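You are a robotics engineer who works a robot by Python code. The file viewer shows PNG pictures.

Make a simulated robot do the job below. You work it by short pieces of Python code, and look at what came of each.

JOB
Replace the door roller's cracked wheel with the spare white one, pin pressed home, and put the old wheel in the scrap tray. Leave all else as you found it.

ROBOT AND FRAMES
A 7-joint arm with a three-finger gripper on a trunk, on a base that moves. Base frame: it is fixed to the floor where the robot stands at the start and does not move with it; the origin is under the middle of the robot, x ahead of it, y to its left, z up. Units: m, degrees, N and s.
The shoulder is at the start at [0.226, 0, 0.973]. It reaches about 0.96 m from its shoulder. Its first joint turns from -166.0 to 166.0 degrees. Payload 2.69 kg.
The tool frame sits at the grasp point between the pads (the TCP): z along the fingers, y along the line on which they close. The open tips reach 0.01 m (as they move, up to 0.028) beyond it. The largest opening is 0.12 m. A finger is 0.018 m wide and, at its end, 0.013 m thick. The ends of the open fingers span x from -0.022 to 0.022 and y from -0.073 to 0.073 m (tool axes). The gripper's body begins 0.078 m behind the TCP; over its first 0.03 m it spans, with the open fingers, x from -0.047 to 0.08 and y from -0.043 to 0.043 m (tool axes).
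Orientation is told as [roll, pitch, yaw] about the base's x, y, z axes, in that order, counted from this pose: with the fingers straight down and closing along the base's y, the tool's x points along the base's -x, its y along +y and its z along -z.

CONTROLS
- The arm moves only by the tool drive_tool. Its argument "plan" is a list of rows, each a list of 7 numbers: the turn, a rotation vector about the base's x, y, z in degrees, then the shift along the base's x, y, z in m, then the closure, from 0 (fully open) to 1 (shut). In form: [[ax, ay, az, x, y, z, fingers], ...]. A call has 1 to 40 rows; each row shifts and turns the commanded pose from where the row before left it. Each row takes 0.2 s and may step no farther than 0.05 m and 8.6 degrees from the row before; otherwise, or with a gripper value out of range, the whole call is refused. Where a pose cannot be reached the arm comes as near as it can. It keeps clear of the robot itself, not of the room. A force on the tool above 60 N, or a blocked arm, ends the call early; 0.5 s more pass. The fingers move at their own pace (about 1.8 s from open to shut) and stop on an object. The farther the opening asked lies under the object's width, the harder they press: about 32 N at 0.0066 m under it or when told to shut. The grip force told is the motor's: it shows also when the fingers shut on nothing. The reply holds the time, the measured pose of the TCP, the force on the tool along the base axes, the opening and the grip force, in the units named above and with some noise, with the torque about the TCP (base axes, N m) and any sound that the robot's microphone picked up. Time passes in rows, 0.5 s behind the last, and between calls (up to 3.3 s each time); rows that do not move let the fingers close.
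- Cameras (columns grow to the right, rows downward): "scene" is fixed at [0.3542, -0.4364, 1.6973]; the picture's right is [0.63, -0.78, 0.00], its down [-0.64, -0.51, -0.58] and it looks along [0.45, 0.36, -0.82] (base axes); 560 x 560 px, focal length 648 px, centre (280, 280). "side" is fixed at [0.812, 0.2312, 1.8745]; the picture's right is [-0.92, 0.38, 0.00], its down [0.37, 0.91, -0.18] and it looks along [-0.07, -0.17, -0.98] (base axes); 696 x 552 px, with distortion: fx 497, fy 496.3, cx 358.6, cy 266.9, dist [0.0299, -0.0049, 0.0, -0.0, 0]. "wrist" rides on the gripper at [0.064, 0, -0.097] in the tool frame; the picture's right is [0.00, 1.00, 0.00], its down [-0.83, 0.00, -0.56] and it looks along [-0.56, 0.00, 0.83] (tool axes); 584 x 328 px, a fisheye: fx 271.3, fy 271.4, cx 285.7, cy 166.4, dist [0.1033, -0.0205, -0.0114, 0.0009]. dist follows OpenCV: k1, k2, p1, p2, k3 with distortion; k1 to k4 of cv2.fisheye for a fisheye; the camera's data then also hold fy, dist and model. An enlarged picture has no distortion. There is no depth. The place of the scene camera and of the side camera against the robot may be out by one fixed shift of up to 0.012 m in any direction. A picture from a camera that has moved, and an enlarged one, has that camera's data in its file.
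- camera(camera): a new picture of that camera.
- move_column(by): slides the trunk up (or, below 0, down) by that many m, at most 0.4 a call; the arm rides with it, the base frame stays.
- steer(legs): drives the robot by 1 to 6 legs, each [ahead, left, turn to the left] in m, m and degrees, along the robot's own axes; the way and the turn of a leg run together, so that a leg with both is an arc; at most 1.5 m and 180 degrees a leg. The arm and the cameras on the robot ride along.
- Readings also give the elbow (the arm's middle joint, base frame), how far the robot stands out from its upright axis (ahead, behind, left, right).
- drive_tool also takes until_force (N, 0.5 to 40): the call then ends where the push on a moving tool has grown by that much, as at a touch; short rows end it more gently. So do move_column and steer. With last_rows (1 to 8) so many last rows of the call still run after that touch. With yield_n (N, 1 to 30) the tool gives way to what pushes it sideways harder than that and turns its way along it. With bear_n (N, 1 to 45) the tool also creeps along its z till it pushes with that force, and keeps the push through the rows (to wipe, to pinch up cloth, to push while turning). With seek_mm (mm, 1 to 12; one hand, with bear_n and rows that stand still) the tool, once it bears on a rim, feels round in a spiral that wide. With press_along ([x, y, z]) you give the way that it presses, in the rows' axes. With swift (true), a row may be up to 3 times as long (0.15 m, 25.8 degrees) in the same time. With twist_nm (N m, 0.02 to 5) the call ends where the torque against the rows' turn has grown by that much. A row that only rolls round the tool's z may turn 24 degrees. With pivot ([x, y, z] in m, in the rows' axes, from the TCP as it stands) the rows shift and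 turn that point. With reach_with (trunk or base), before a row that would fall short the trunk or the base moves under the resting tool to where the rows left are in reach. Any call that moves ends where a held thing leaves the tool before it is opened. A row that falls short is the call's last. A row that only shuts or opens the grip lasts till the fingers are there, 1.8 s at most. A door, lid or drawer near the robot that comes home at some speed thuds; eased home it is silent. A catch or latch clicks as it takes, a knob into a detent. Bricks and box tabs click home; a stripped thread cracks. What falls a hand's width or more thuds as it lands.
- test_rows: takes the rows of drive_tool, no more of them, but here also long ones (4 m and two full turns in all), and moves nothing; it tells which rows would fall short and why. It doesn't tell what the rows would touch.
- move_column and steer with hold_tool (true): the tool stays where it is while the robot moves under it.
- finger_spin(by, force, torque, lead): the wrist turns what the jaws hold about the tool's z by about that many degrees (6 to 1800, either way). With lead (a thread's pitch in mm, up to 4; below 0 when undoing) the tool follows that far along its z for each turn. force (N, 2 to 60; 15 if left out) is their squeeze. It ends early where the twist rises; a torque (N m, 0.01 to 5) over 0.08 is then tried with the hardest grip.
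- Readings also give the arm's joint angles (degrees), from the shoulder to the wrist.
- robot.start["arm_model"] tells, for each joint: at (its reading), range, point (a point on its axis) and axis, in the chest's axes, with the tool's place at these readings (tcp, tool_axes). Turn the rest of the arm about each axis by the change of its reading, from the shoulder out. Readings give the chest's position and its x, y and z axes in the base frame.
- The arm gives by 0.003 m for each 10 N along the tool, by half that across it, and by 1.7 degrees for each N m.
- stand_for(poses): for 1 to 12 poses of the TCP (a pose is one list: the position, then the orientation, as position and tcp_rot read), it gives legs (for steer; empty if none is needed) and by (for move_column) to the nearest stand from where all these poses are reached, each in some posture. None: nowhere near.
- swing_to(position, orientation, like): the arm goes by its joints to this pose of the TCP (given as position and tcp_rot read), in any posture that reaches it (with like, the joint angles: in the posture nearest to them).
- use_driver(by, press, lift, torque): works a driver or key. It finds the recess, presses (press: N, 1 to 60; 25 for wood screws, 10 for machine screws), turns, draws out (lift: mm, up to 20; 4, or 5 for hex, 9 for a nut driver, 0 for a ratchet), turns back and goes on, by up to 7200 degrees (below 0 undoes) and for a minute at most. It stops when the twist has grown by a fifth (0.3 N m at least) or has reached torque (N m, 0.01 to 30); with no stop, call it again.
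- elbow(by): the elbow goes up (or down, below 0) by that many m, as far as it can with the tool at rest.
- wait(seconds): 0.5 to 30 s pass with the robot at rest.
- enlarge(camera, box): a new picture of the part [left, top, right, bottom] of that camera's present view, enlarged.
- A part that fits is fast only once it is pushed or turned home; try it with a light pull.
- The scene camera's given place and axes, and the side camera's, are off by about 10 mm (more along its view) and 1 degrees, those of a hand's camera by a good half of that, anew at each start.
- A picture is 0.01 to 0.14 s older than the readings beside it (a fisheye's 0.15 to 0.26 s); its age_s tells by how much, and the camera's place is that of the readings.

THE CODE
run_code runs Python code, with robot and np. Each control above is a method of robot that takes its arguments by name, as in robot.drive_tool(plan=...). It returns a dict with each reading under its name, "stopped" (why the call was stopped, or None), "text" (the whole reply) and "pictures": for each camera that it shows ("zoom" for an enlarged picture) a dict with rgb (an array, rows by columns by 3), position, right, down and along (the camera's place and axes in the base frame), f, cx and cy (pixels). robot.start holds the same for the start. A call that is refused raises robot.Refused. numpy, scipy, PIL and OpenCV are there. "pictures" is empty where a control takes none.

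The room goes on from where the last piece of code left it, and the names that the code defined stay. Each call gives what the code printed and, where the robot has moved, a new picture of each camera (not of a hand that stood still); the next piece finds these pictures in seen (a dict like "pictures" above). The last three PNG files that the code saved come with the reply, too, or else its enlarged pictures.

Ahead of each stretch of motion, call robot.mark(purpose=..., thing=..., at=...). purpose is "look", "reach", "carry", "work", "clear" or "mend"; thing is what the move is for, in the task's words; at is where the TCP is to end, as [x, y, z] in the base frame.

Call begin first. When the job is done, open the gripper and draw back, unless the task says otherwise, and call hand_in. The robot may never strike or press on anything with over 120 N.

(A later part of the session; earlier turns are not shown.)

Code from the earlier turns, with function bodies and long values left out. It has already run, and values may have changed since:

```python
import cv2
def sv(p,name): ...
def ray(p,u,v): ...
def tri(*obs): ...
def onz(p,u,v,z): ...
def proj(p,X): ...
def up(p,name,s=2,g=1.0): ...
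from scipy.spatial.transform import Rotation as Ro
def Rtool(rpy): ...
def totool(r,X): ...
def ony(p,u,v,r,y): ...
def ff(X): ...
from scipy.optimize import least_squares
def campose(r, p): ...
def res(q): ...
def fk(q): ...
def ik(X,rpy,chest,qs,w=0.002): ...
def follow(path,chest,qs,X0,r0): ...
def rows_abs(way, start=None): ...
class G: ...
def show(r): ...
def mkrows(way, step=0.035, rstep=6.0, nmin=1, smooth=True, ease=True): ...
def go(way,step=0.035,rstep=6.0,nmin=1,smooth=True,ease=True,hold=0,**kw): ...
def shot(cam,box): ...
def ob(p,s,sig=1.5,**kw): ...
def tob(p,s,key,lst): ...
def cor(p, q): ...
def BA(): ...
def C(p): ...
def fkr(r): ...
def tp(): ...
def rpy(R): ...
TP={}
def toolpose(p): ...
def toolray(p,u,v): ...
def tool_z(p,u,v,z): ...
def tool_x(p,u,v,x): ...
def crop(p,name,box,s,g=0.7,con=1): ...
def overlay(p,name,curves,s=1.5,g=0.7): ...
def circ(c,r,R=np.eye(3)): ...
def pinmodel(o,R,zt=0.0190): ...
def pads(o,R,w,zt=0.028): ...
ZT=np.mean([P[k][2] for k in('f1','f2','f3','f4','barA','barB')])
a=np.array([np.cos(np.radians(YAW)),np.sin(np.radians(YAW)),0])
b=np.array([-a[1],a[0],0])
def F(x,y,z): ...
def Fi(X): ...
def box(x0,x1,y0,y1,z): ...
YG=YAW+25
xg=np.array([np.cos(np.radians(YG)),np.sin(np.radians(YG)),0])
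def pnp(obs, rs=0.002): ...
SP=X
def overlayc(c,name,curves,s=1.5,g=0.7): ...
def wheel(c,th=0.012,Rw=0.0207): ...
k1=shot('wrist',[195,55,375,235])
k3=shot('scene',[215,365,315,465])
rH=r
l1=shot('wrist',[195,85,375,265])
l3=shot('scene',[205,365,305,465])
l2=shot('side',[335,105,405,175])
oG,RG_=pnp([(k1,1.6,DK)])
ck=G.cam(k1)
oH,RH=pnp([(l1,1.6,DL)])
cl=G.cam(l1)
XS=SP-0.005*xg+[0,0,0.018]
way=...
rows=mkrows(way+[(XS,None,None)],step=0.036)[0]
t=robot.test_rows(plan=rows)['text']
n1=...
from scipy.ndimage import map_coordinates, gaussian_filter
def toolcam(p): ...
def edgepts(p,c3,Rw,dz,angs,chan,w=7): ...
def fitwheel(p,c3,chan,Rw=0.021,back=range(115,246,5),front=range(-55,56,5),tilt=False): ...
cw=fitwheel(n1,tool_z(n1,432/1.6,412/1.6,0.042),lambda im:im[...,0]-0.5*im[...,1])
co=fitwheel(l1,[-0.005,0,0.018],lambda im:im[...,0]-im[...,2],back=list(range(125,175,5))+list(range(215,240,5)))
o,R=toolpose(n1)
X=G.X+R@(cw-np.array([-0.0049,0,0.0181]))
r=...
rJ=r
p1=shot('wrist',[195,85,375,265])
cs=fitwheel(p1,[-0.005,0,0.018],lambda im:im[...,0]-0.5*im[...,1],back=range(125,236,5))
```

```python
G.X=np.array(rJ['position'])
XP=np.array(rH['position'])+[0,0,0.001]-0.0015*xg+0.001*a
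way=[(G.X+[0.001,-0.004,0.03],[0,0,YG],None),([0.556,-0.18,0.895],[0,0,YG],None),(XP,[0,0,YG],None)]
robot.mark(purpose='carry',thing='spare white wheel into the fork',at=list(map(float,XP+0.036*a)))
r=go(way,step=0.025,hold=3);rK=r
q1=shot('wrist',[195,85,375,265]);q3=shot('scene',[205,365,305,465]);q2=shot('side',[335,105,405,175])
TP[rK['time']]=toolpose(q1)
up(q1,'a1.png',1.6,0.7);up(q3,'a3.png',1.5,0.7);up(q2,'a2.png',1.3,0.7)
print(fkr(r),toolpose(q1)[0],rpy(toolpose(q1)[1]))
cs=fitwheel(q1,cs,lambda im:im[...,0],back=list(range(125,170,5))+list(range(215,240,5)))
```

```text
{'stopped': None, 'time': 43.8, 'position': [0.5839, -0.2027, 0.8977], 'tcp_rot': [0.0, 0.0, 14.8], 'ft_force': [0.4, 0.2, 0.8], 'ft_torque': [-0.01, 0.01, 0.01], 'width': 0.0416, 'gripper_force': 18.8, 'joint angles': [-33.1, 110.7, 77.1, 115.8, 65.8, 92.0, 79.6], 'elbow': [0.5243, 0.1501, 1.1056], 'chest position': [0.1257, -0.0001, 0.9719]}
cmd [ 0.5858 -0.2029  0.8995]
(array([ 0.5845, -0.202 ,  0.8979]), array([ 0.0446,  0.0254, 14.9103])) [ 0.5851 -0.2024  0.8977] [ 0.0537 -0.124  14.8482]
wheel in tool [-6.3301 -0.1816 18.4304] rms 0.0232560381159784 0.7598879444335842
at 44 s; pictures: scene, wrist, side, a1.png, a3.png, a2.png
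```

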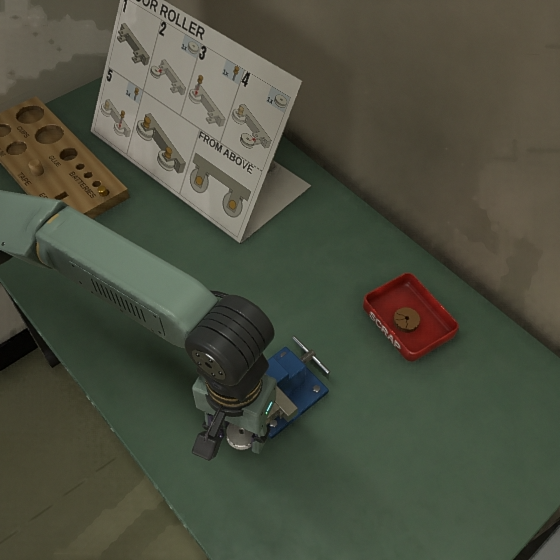

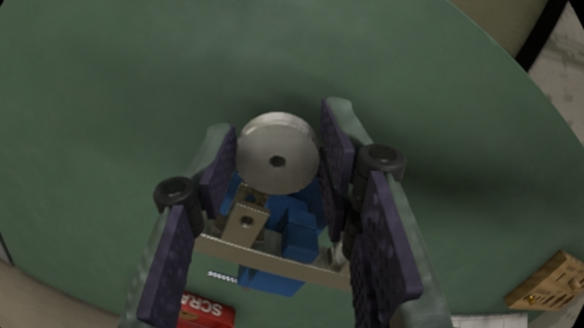

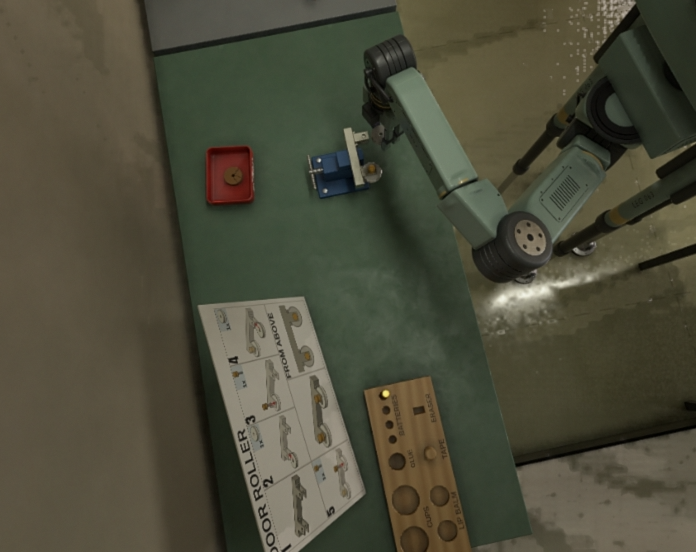

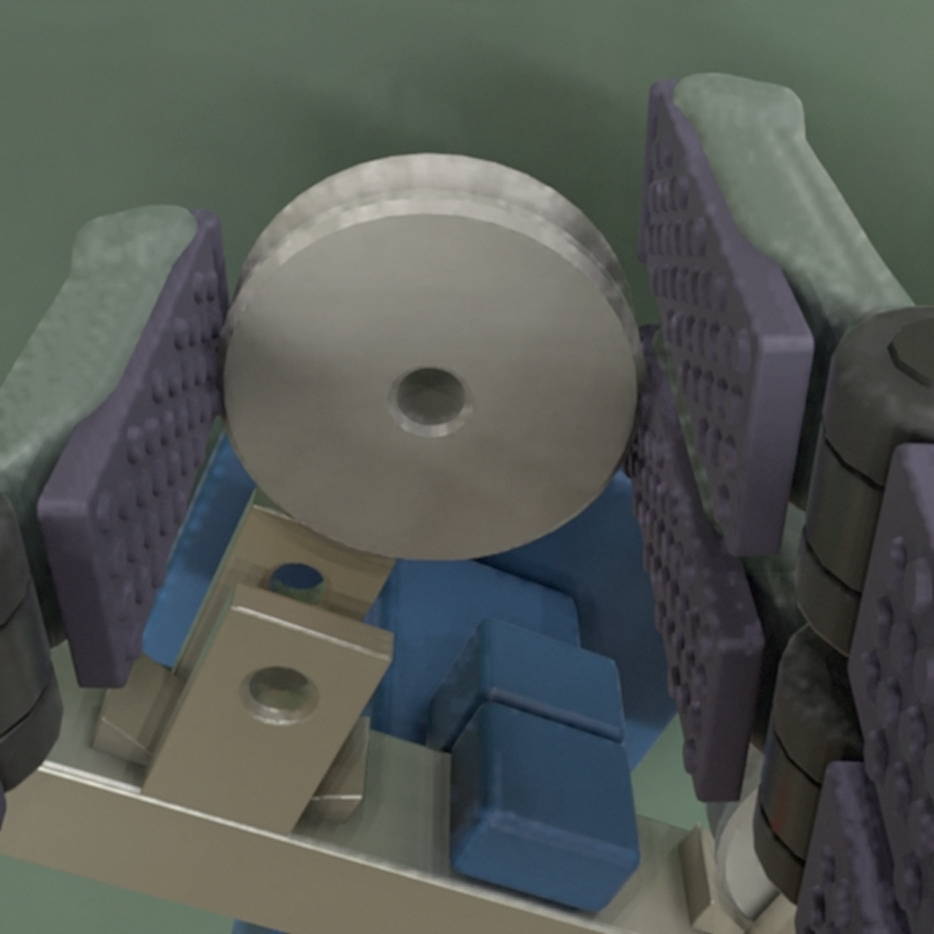

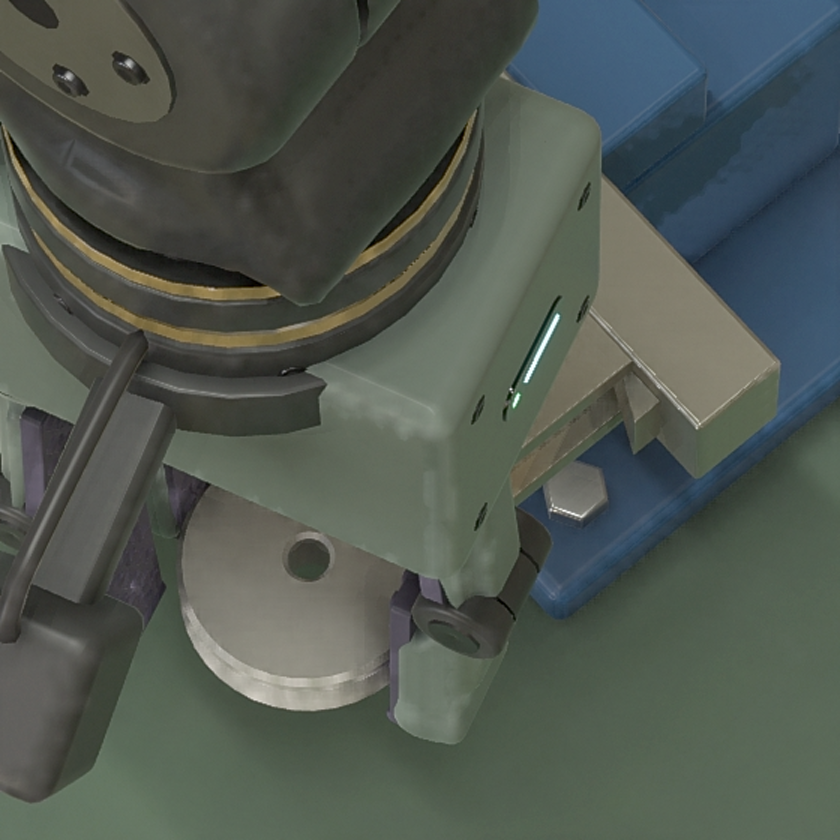

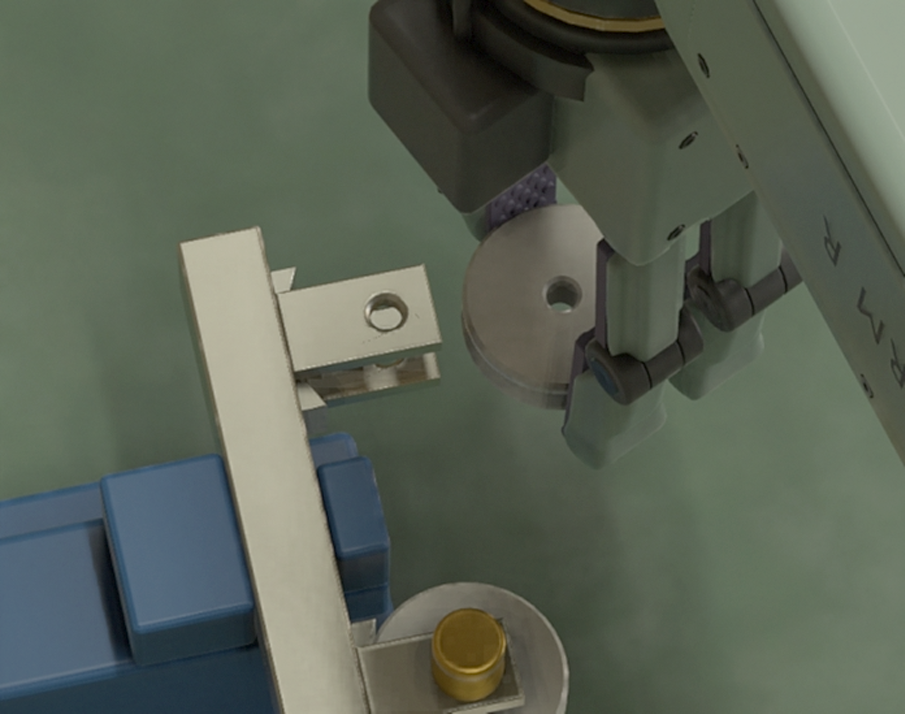

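```python
def track(pa,pb,uv,h=25,srch=35):
    A=cv2.cvtColor(pa['rgb'],cv2.COLOR_RGB2GRAY).astype(np.float32);B=cv2.cvtColor(pb['rgb'],cv2.COLOR_RGB2GRAY).astype(np.float32)
    A=cv2.GaussianBlur(A,(0,0),1)-cv2.GaussianBlur(A,(0,0),5);B=cv2.GaussianBlur(B,(0,0),1)-cv2.GaussianBlur(B,(0,0),5)
    u,v=int(round(uv[0])),int(round(uv[1]));T=A[v-h:v+h+1,u-h:u+h+1]
    x0,y0=max(0,u-h-srch),max(0,v-h-srch);M=cv2.matchTemplate(B[y0:v+h+srch+1,x0:u+h+srch+1],T,cv2.TM_CCOEFF_NORMED)
    j,i=np.unravel_index(np.argmax(M),M.shape)
    sp=lambda a,b,c:0.5*(a-c)/(a-2*b+c)
    return np.array([u,v]),np.array([x0+i+h+sp(*M[j,i-1:i+2]),y0+j+h+sp(*M[j-1:j+2,i])]),M[j,i]
def disp(pairs,X0):
    # pairs: (picA,picB,uv) on things that ride with the hand, near X0
    A=[];y=[]
    for pa,pb,uv,dz in pairs:
        u0,u1,sc=track(pa,pb,uv);X=onz(C(pa),*u0,X0[2]+dz)
        J=np.stack([(proj(C(pb),X+e*1e-3)[0]-proj(C(pb),X)[0]) for e in np.eye(3)],1)
        A.append(J);y.append(u1-proj(C(pb),X)[0]);print(pa['cam'],y[-1],round(float(sc),2))
    A=np.vstack(A);y=np.concatenate(y);d=np.linalg.lstsq(A,y,rcond=None)[0];print('disp mm',d,'res',np.round(A@d-y,2));return d/1000
d=disp([(l3,q3,np.array([465,615])/1.5,0.02),(l3,q3,np.array([440,715])/1.5,-0.025),(l3,q3,np.array([492,505])/1.5,0.08),(l2,q2,np.array([610,375])/1.3,0.02),(l2,q2,np.array([585,450])/1.3,-0.025),(l2,q2,np.array([660,236])/1.3,0.08)],oH)
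DQ=dict(hole=(280,695),f1=(232,604),f2=(391,659),f3=(142,793),f4=(291,836))
oK,RK=pnp([(q1,1.6,DQ)]);print('pnp diff',(oK-oH)*1000)
wo=tri((C(l3),314/1.5,550/1.5),(C(l2),556/1.3,291/1.3))[0];wn=tri((C(q3),308/1.5,556/1.5),(C(q2),562/1.3,293/1.3))[0];print(Fi(wo),Fi(wn))
print('old wheel top',Fi(oH+RH@co),'new',Fi(oH+d+RK@cs),Fi(oK+RK@cs))
d0=disp([(k3,l3,np.array([567,472])/1.5,0.02)],oH) if False else None
```

```text
scene [-8.5907  6.7452] 0.94
scene [-7.9542  6.5474] 0.91
scene [-8.7448  8.0607] 0.88
side [10.9927 -2.0222] 0.99
side [10.4182 -1.9385] 0.93
side [11.0632 -1.9335] 0.98
disp mm [-2.6141  0.4596  0.0949] res [-0.45  0.5  -0.71  0.47 -0.9  -0.41 -1.04 -0.14 -0.89 -0.14 -0.5  -0.36]
pnp shift [-0.544   1.0184 -1.3242] [-0.0201  0.0195 -0.01  ] sig [0.7611 0.1348 0.7302] res [ 0.1  1.  -0.2  1.2  1.  -1.3 -0.3 -0.1 -0.7 -0.8]
pnp diff [-3.6765  0.8792 -0.9901]
[-36.4   0.5  -3.9] [-37.6   0.7  -4.9]
old wheel top [-34.4   0.2  -5.8] new [-35.6   0.7  -6.1] [-36.7   1.   -7.2]
at 44 s; pictures: none, as the robot has not moved
```

```python
A=[];y=[]
for uv,z in [((296,667),-1),((395,622),-2),((305,805),0),((645,830),-3),((515,800),-2),((615,875),-2),((630,712),-20),((505,680),-20),((372,772),-5),((255,572),-2),((160,765),0),((470,845),-1),((715,820),-10)]:
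    u0,u1,sc=track(l1,q1,np.array(uv)/1.6,h=13,srch=28)
    X=onz(cl,*u0,ZT+z/1000)
    J=np.stack([(proj(cl,X-e*1e-3)[0]-proj(cl,X)[0]) for e in np.eye(3)],1)
    print(uv,np.round(u1-u0,2),round(float(sc),2))
    if sc>0.7: A.append(X);y.append(u1)
def f(x):
    Q=Ro.from_rotvec(x[3:]).as_matrix()
    return np.r_[np.concatenate([proj(cl,oH+Q.T@(X-oH-x[:3]))[0]-u for X,u in zip(A,y)])/0.3,x[3:]/0.0015]
s=least_squares(f,np.zeros(6),x_scale=0.001,loss='soft_l1');print(s.x[:3]*1000,np.degrees(s.x[3:]),np.round(s.fun,1),np.sqrt(np.diag(np.linalg.inv(s.jac.T@s.jac)))[:3]*1000)
```

```text
(296, 667) [-9.93 17.01] 0.95
(395, 622) [-10.91  18.52] 0.78
(305, 805) [-8.65 14.65] 0.97
(645, 830) [-12.13  14.4 ] 0.94
(515, 800) [-11.34  13.88] 0.78
(615, 875) [-11.52  13.06] 0.99
(630, 712) [-10.95  14.05] 0.94
(505, 680) [-10.17  14.72] 0.94
(372, 772) [-10.15  15.32] 0.86
(255, 572) [-8.75 19.79] 0.98
(160, 765) [-8.49 15.24] 0.98
(470, 845) [-10.18  14.04] 0.98
(715, 820) [-12.71  11.18] 0.83
[-4.887   0.8336  0.2377] [ 0.0057 -0.0162  0.0201] [ 1.2  1.7 -0.  -0.5 -1.3  0.4 -0.4 -1.7  0.6  2.4 -0.6  0.2 -0.8 -0.1
  0.  -0.5  2.1 -2.  -2.4 -1.   2.8  1.1 -1.1 -0.7  1.4  6.8  0.1 -0.2
  0.2] [0.1833 0.0731 0.2009]
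at 44 s; pictures: none, as the robot has not moved
```

```python
q4=shot('wrist',[222,175,282,235]);up(q4,'a1.png',1.6,0.7)
cq=G.cam(q4)
plate=[(box(-9.9,21.5,-8.9,8.9,0),(0,255,0)),(box(-9.9,21.5,-8.9,8.9,-3),(0,255,0)),(box(-9.9,21.5,-8.9,8.9,-17),(0,255,255)),(box(-9.9,21.5,-8.9,8.9,-20),(0,255,255)),(circ(F(0,0,0),0.0044),(0,255,0))]
overlayc(cq,'a2.png',plate,1.6)
print(np.round(toolray(k1,516/1.6,391/1.6)[1]-toolray(l1,517/1.6,227/1.6)[1],4))
# height of the old wheel at rest and after the slide, against the top plate
print(Fi(oG+RG_@co),Fi(oH+RH@co))
```

```text
[ 0.0003 -0.0005  0.0002]
[ 0.9  0.6 -6.7] [-34.4   0.2  -5.8]
at 44 s; pictures: a1.png, a2.png
```

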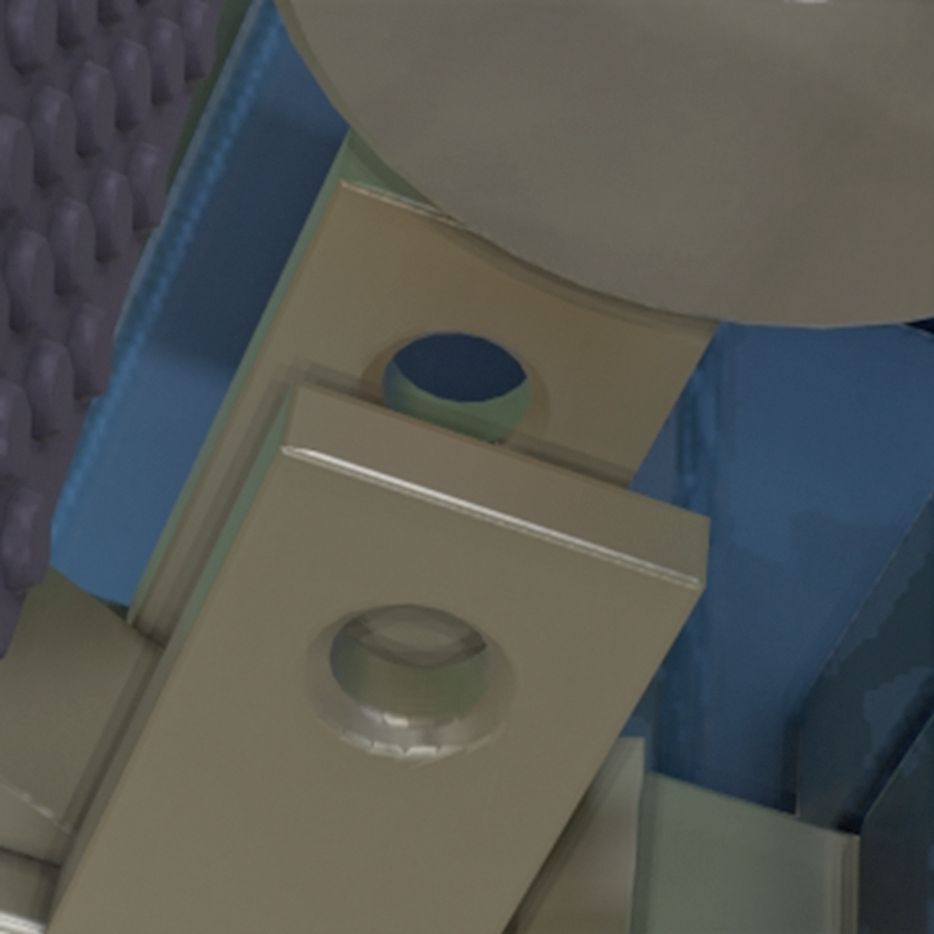

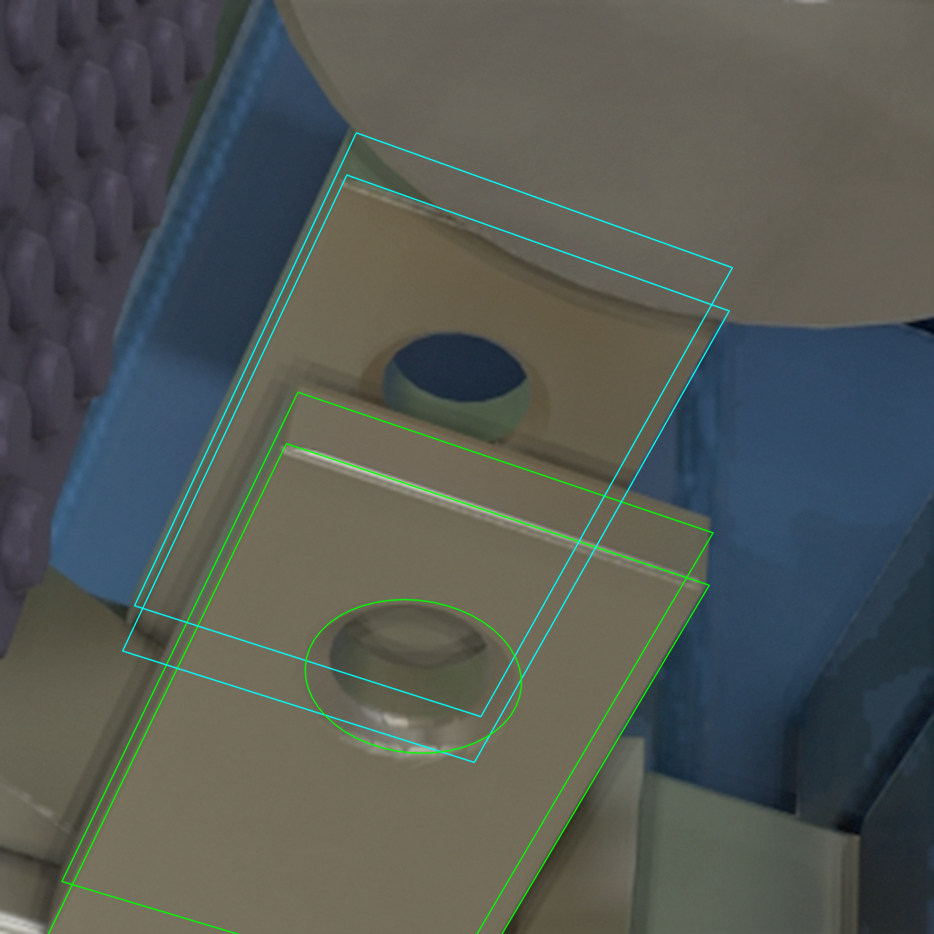

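```python
robot.mark(purpose='work',thing='spare white wheel into the fork',at=list(map(float,np.array(rK['position'])+0.038*a)))
rows=[[0,0,0,*map(float,s_*a),G.c] for s_ in [0.003]*4+[0.005]*4+[0.003]+[0.0015]*4]
r=robot.drive_tool(plan=rows,until_force=5);G.r=r;G.X=np.array(r['position']);show(r);rL=r
print('went',(np.array(r['position'])-rK['position'])@a)
s1=shot('wrist',[195,55,375,235]);s3=shot('scene',[215,365,315,465]);s2=shot('side',[335,105,405,175])
TP[rL['time']]=toolpose(s1)
up(s1,'a1.png',1.6,0.7);up(s3,'a3.png',1.5,0.7);up(s2,'a2.png',1.3,0.7)
print(fkr(r),toolpose(s1)[0],rpy(toolpose(s1)[1]))
```

```text
{'stopped': "stopped in row 5: the force on the tool changed by as much as was asked; the commanded pose now lies on the row's line, as far along as the tool got", 'time': 45.3, 'position': [0.5931, -0.2034, 0.8981], 'tcp_rot': [0.0, 0.0, 14.8], 'ft_force': [-0.2, 0.1, -0.4], 'ft_torque': [-0.01, 0.04, 0.0], 'width': 0.0416, 'gripper_force': 18.8, 'joint angles': [-32.6, 110.6, 77.5, 114.4, 66.1, 92.3, 80.6], 'elbow': [0.5234, 0.152, 1.1056], 'chest position': [0.1258, -0.0001, 0.9719]}
went 0.009176298990486996
(array([ 0.592 , -0.2032,  0.8987]), array([ 0.06  ,  0.0343, 14.8402])) [ 0.5899 -0.2042  0.8983] [ 0.0174 -0.0309 14.9802]
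at 45 s; pictures: scene, wrist, side, a1.png, a3.png, a2.png
```

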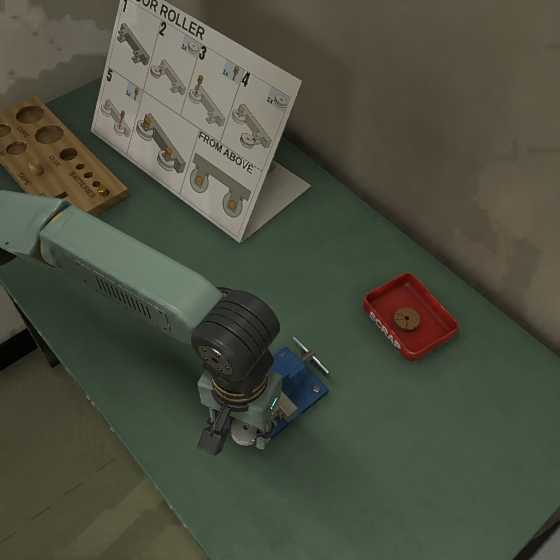

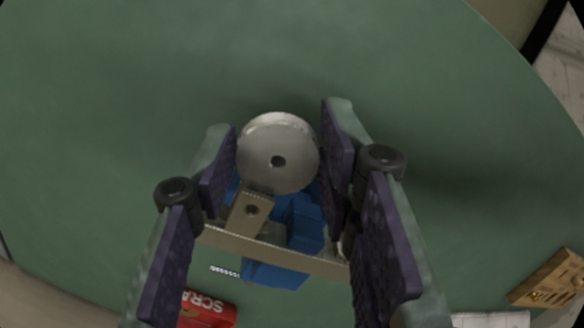

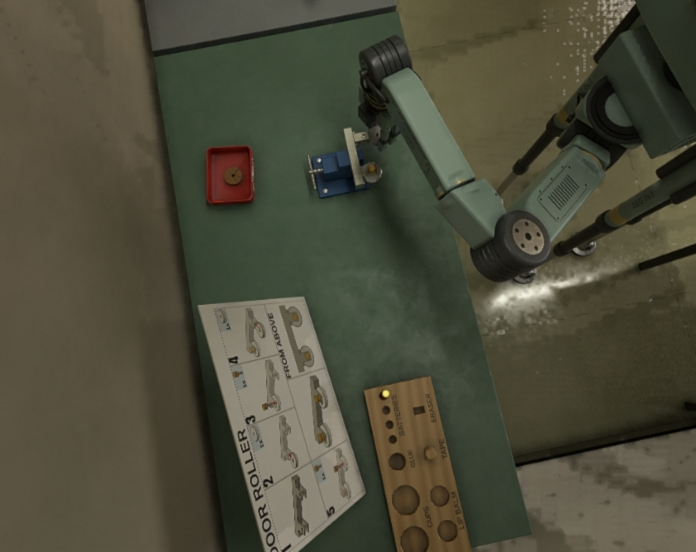

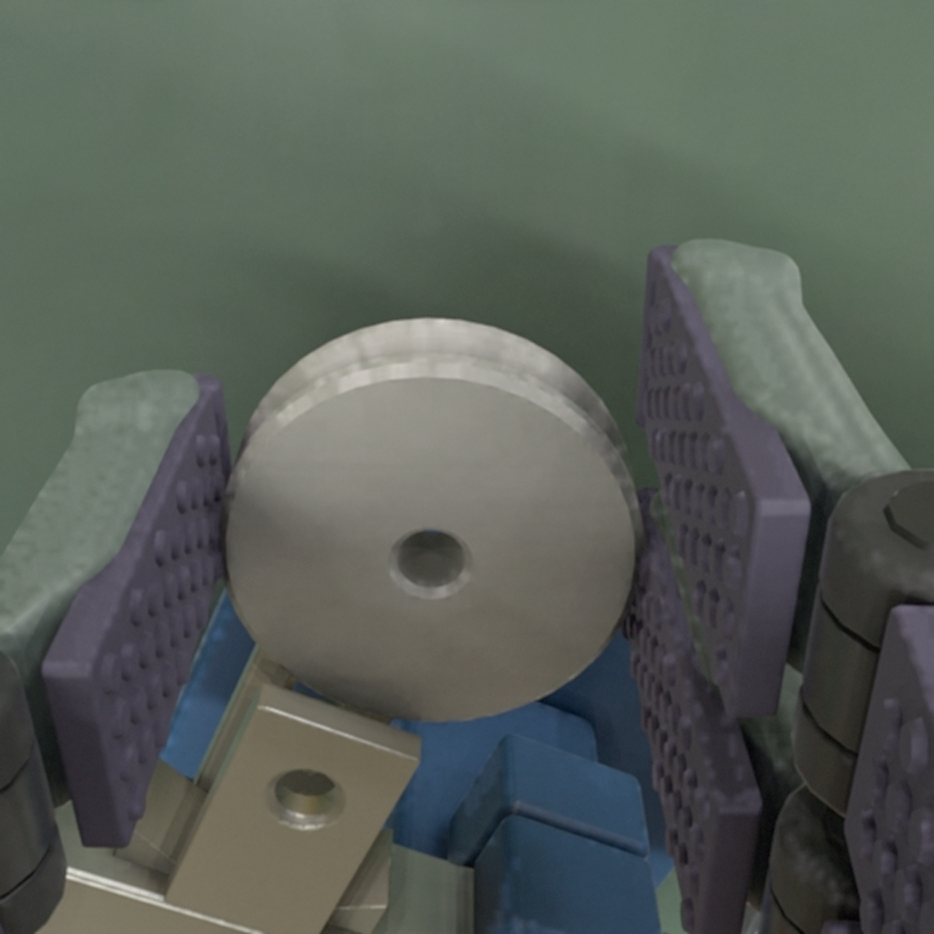

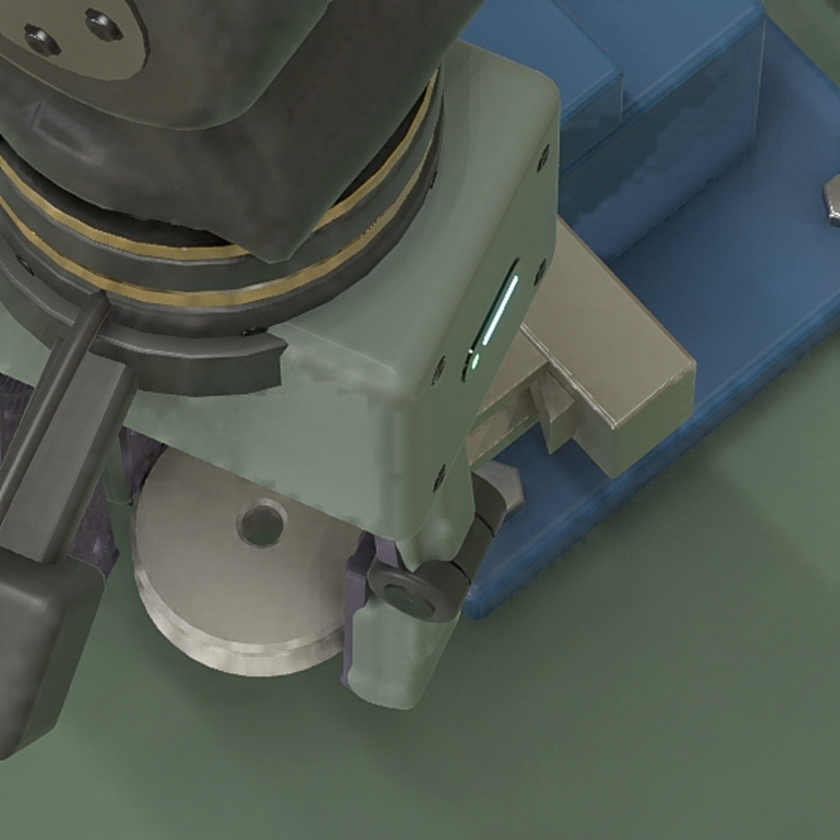

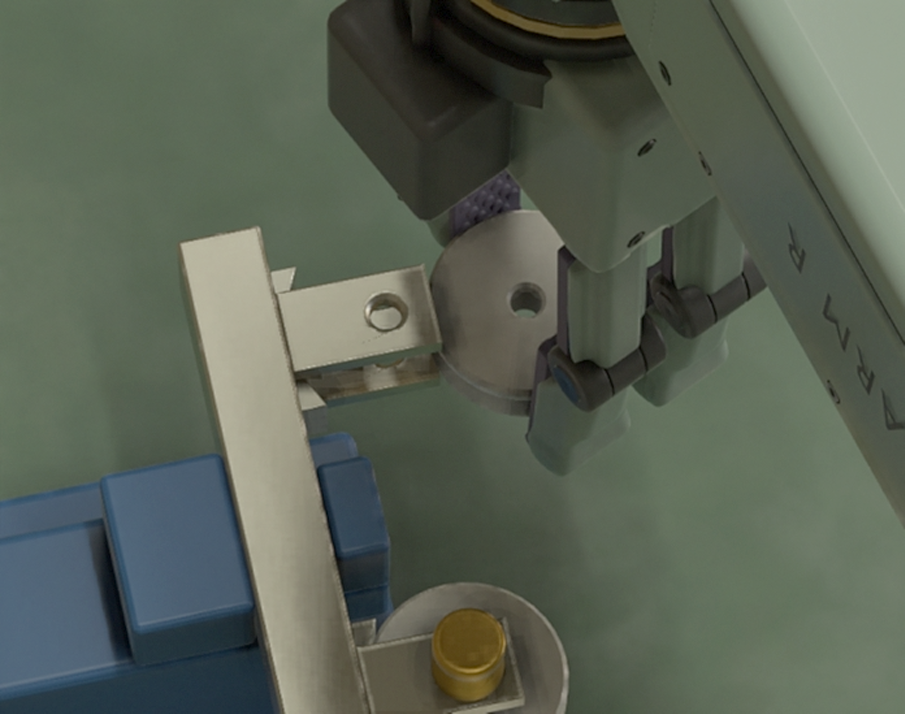

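```python
s4=shot('wrist',[232,170,282,220]);s5=shot('side',[355,120,385,150])
cs2=fitwheel(s1,cs,lambda im:im[...,0],back=list(range(125,170,5))+list(range(215,240,5)))
s6=shot('wrist',[195,85,375,265]);s7=shot('scene',[205,365,305,465])
up(s4,'a1.png',1.6,0.7);up(s5,'a2.png',1.3,0.7)
def relmove(pa,pb,ca,oa,pts,s=1.6,h=13,srch=40):
    A=[];y=[]
    for uv,z in pts:
        u0,u1,sc=track(pa,pb,np.array(uv)/s,h=h,srch=srch);X=onz(ca,*u0,ZT+z/1000)
        if sc>0.8: A.append(X);y.append(u1)
    def f(x):
        Q=Ro.from_rotvec(x[3:]).as_matrix()
        return np.r_[np.concatenate([proj(ca,oa+Q.T@(X-oa-x[:3]))[0]-u for X,u in zip(A,y)])/0.3,x[3:]/0.0015]
    s_=least_squares(f,np.zeros(6),x_scale=0.001,loss='cauchy');print(len(A),s_.x[:3]*1000,np.degrees(s_.x[3:]),np.round(s_.fun,1));return s_.x
PT_L=[((296,667),-1),((395,622),-2),((305,805),0),((645,830),-3),((515,800),-2),((615,875),-2),((630,712),-20),((505,680),-20),((372,772),-5),((255,572),-2),((160,765),0),((470,845),-1)]
x=relmove(l1,s6,cl,oH,PT_L,srch=20)
d=disp([(l3,s7,np.array([465,615])/1.5,0.02),(l3,s7,np.array([440,715])/1.5,-0.025),(l3,s7,np.array([492,505])/1.5,0.08),(l2,s2,np.array([610,375])/1.3,0.02),(l2,s2,np.array([585,450])/1.3,-0.025),(l2,s2,np.array([660,236])/1.3,0.08)],oH)
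for u,v in [(430,401)]: print(track(q1,s6,np.array([u,v])/1.6,h=30,srch=6),track(q1,s6,np.array([430,170])/1.6,h=30,srch=6))
```

```text
wheel in tool [-6.275  -0.1985 18.4057] rms 0.025531239295096403 0.4145208238684403
11 [ 3.0191 -0.2551  1.3026] [0.0221 0.0407 0.0168] [-1.7 -0.5 -3.1  0.5  0.6 -0.1 -0.   0.4  0.2 -0.3  0.6 -0.4  0.   0.3
 -0.3  1.   0.5  2.  -3.  -0.9 -0.1 -0.5  0.3  0.5  0.2]
scene [ 17.8136 -16.8276] 0.96
scene [ 17.226  -16.5482] 0.9
scene [ 18.6641 -16.3136] 0.74
side [-17.9643   3.1856] 0.98
side [-17.3305   3.4147] 0.88
side [-18.5011   3.2201] 0.97
disp mm [ 5.0594 -0.7254  0.8475] res [-0.93  0.64 -1.06  0.96 -0.64 -0.88 -0.85 -0.19 -0.71 -0.49 -1.42 -0.16]
(array([269, 251]), array([269.023 , 250.8266]), np.float32(0.95933867)) (array([269, 106]), array([269.3784, 105.7344]), np.float32(0.9762609))
at 45 s; pictures: a1.png, a2.png
```

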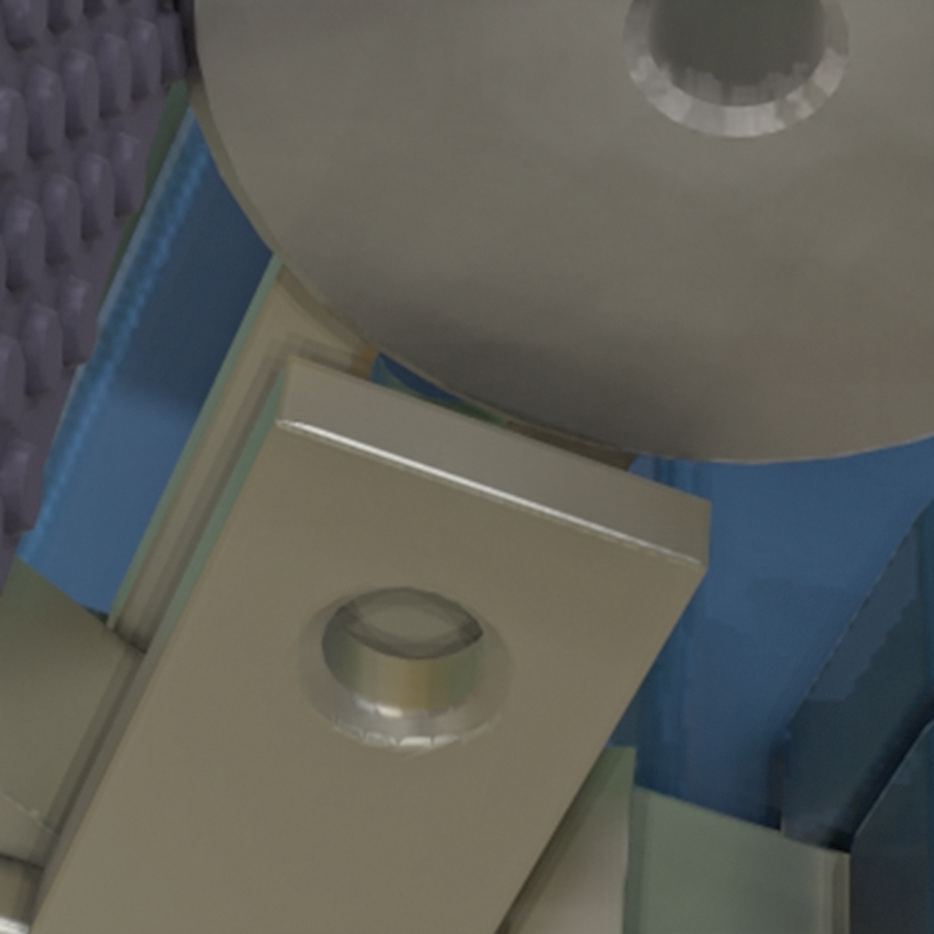

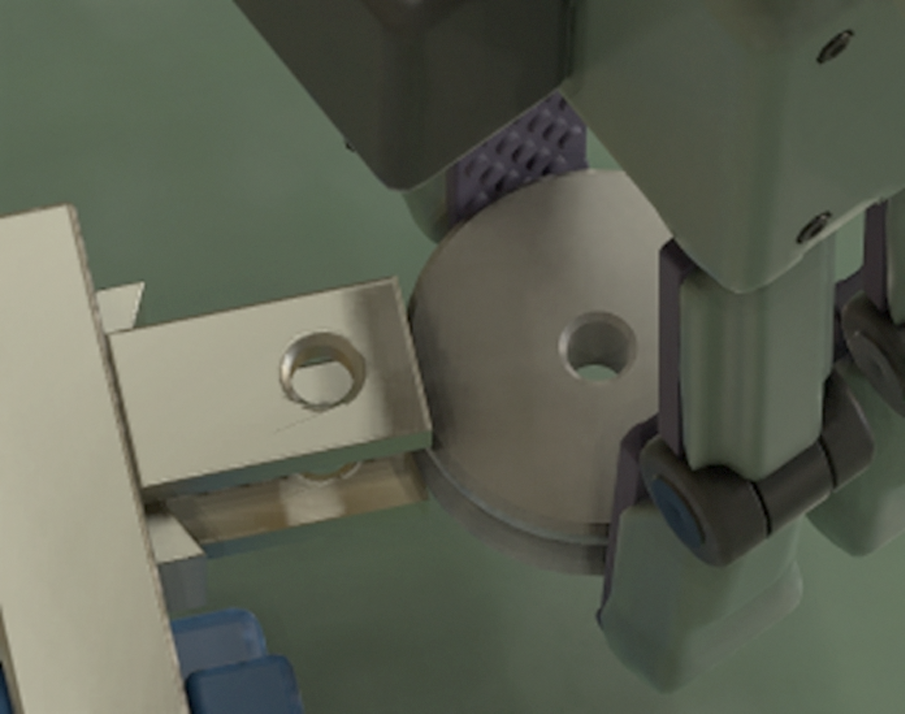

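```python
rows=[[0,0,0,*map(float,s_*a),G.c] for s_ in [0.002,0.003]+[0.005]*4+[0.003]+[0.0015]*3]
rows[0][5]=0.0002
r=robot.drive_tool(plan=rows,until_force=6);G.r=r;G.X=np.array(r['position']);show(r);rM=r
print('went',(np.array(r['position'])-rL['position'])@a)
s1=shot('wrist',[195,55,375,235]);s3=shot('scene',[215,365,315,465]);s2=shot('side',[335,105,405,175])
TP[rM['time']]=toolpose(s1)
up(s1,'a1.png',1.6,0.7);up(s3,'a3.png',1.5,0.7);up(s2,'a2.png',1.3,0.7)
print(fkr(r),toolpose(s1)[0],rpy(toolpose(s1)[1]))
```

```text
{'stopped': "stopped in row 8: the force on the tool changed by as much as was asked; the commanded pose now lies on the row's line, as far along as the tool got", 'time': 47.4, 'position': [0.6174, -0.2074, 0.8986], 'tcp_rot': [0.0, 0.0, 14.8], 'ft_force': [-0.6, 0.3, 0.1], 'ft_torque': [0.02, 0.02, -0.04], 'width': 0.0416, 'gripper_force': 18.8, 'joint angles': [-30.8, 110.1, 79.1, 109.7, 67.4, 93.0, 83.8], 'elbow': [0.5325, 0.1414, 1.1008], 'chest position': [0.1257, -0.0001, 0.9719]}
went 0.024623352218645124
(array([ 0.6174, -0.2076,  0.8985]), array([ 0.0568,  0.0166, 14.7703])) [ 0.6164 -0.2077  0.8978] [ 0.0735 -0.0808 14.9866]
at 47 s; pictures: scene, wrist, side, a1.png, a3.png, a2.png
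```

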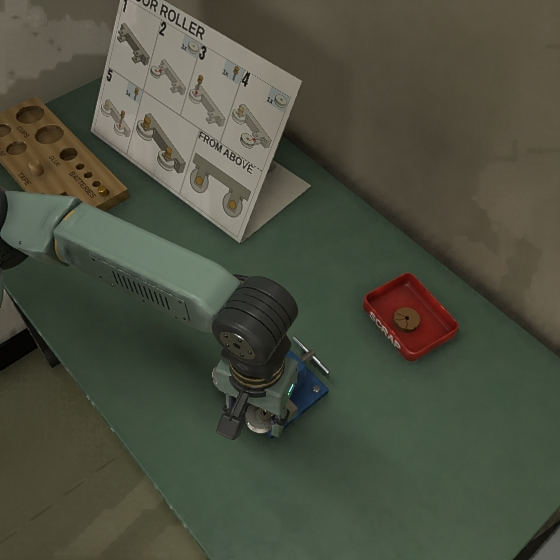

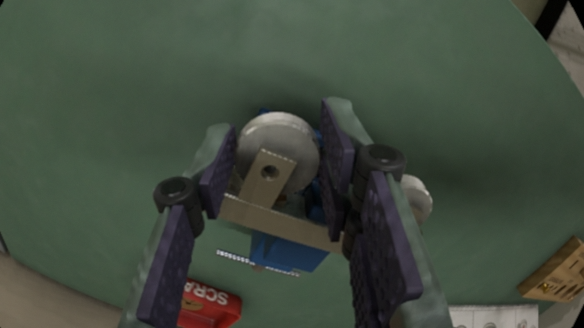

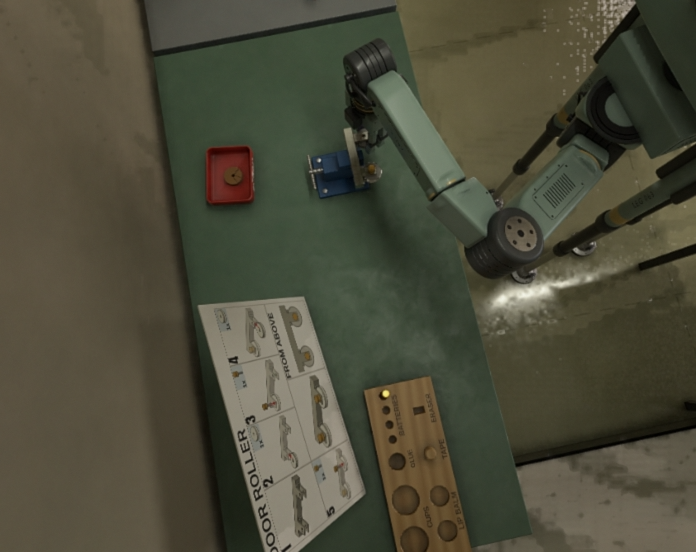

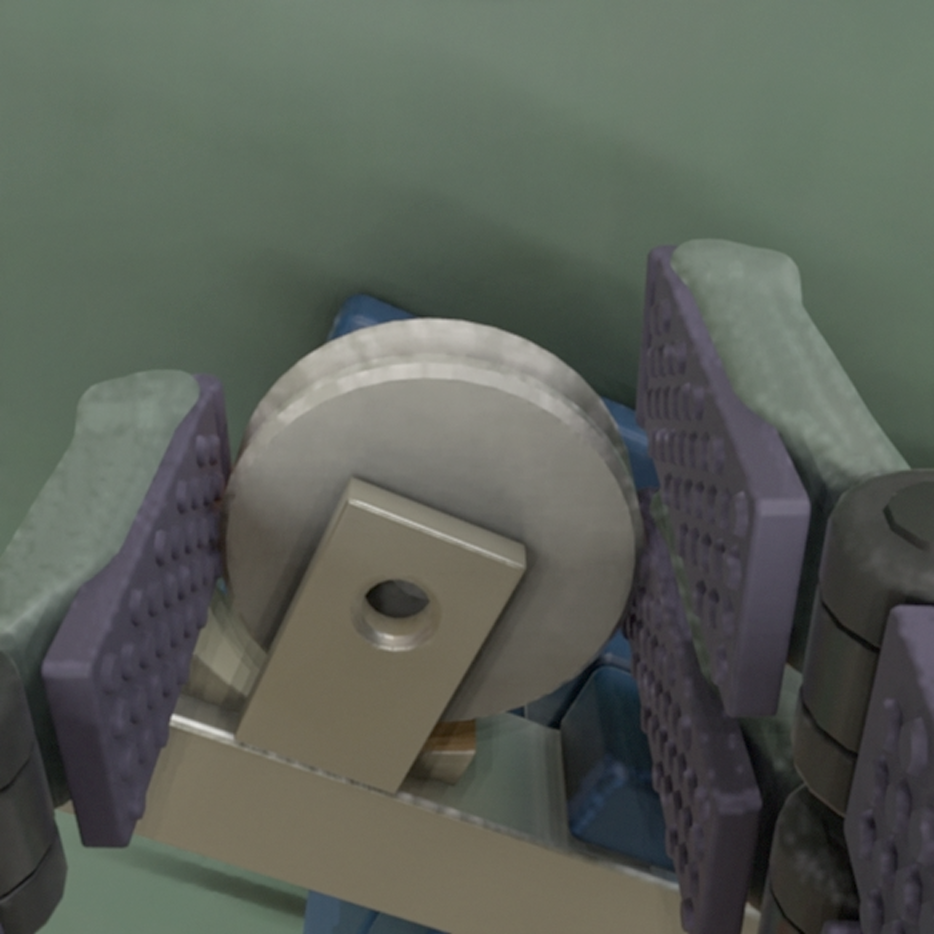

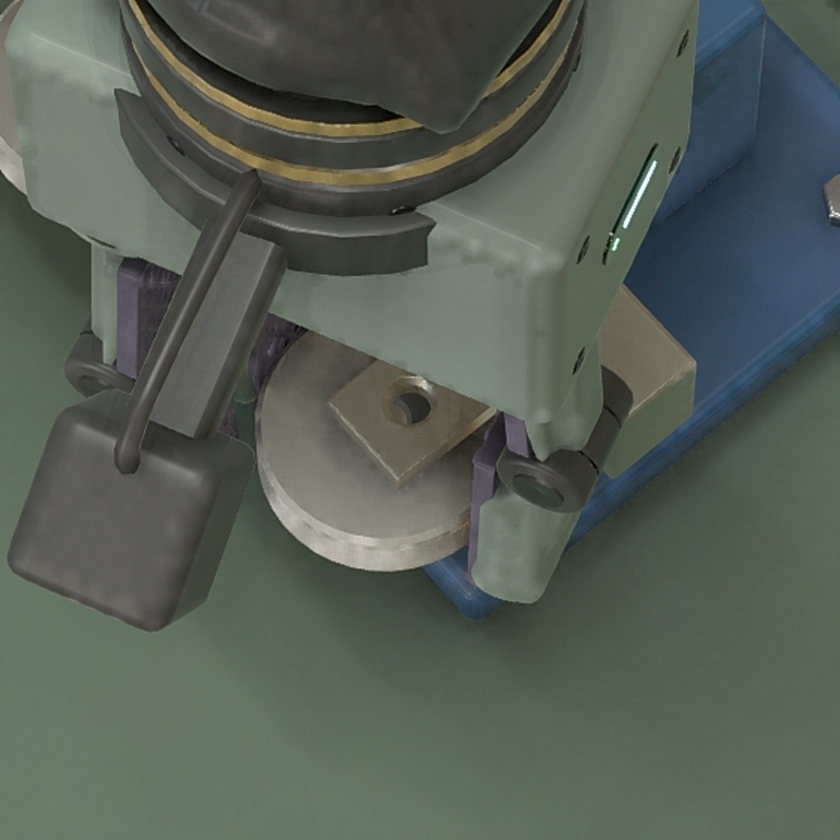

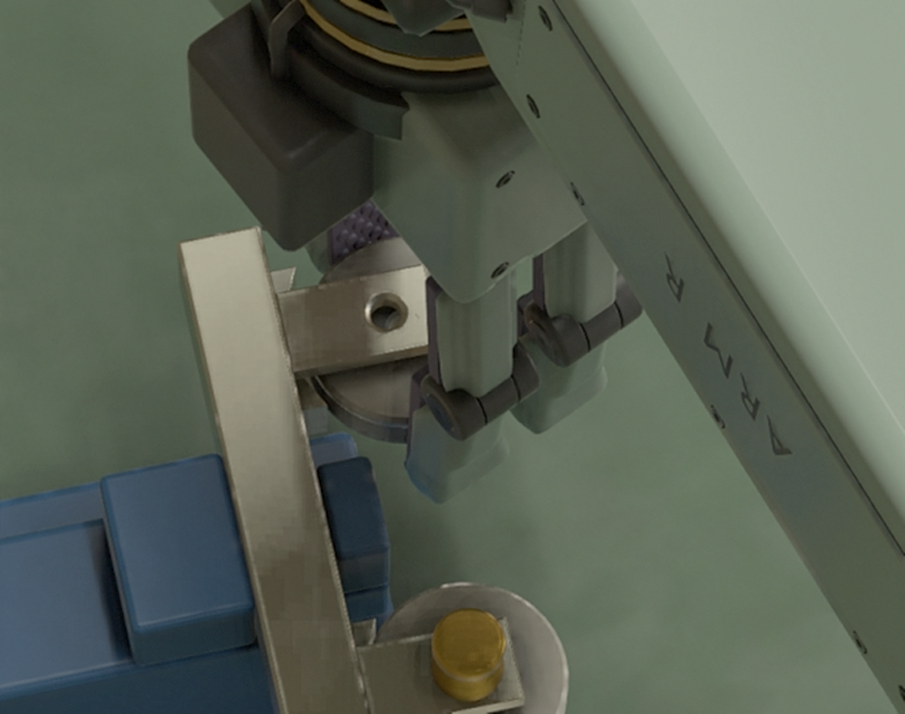

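```python
DS=dict(hole=(396,615),f1=(347,495),f2=(526,567),f3=(235,739),f4=(396,794))
oM,RM=pnp([(s1,1.6,DS)])
cs3=fitwheel(s1,cs,lambda im:im[...,0],back=list(range(120,135,3))+list(range(215,245,3)))
print('old seated',Fi(oG+RG_@co),'now',Fi(oM+RM@cs3))
PT_K=[((427,583),-1),((385,460),-2),((552,528),-2),((420,765),0),((262,710),0),((490,735),-5),((230,660),-5),((597,812),-3),((585,712),-20),((378,277),-76)]
x=relmove(k1,s1,ck,oG,PT_K,srch=30)
Q=Ro.from_rotvec(x[3:]).as_matrix();dw=(oG+x[:3]+Q@RG_@cs3)-(oG+RG_@co);print('wheel off seat',dw@a*1000,dw@b*1000,dw[2]*1000)
s4=shot('wrist',[240,140,320,220]);up(s4,'a1.png',1.6,0.6)
s5=shot('side',[345,120,385,160]);up(s5,'a2.png',1.3,0.6)
```

```text
pnp shift [ 2.3304  1.4473 -1.3099] [-0.0159  0.0156 -0.0271] sig [0.4396 0.1074 0.6058] res [ 0.3  0.1  0.6  1.4  0.4 -0.8 -1.1 -0.1 -0.3 -0.7]
wheel in tool [-6.1908 -0.2597 18.1621] rms 0.042980689872582425 0.8810168334098916
old seated [ 0.9  0.6 -6.7] now [-2.3  2.2 -6.8]
6 [-4.9139  1.8268  1.1378] [0.0002 0.0129 0.0927] [-1.7 -0.5  0.1  0.3  0.6  0.3 -0.2  1.7 -0.4 -2.1  0.8 -0.2  0.   0.1
  1.1]
wheel off seat -3.86066892745649 1.3361961536244256 0.9243210701871396
at 47 s; pictures: a1.png, a2.png
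```

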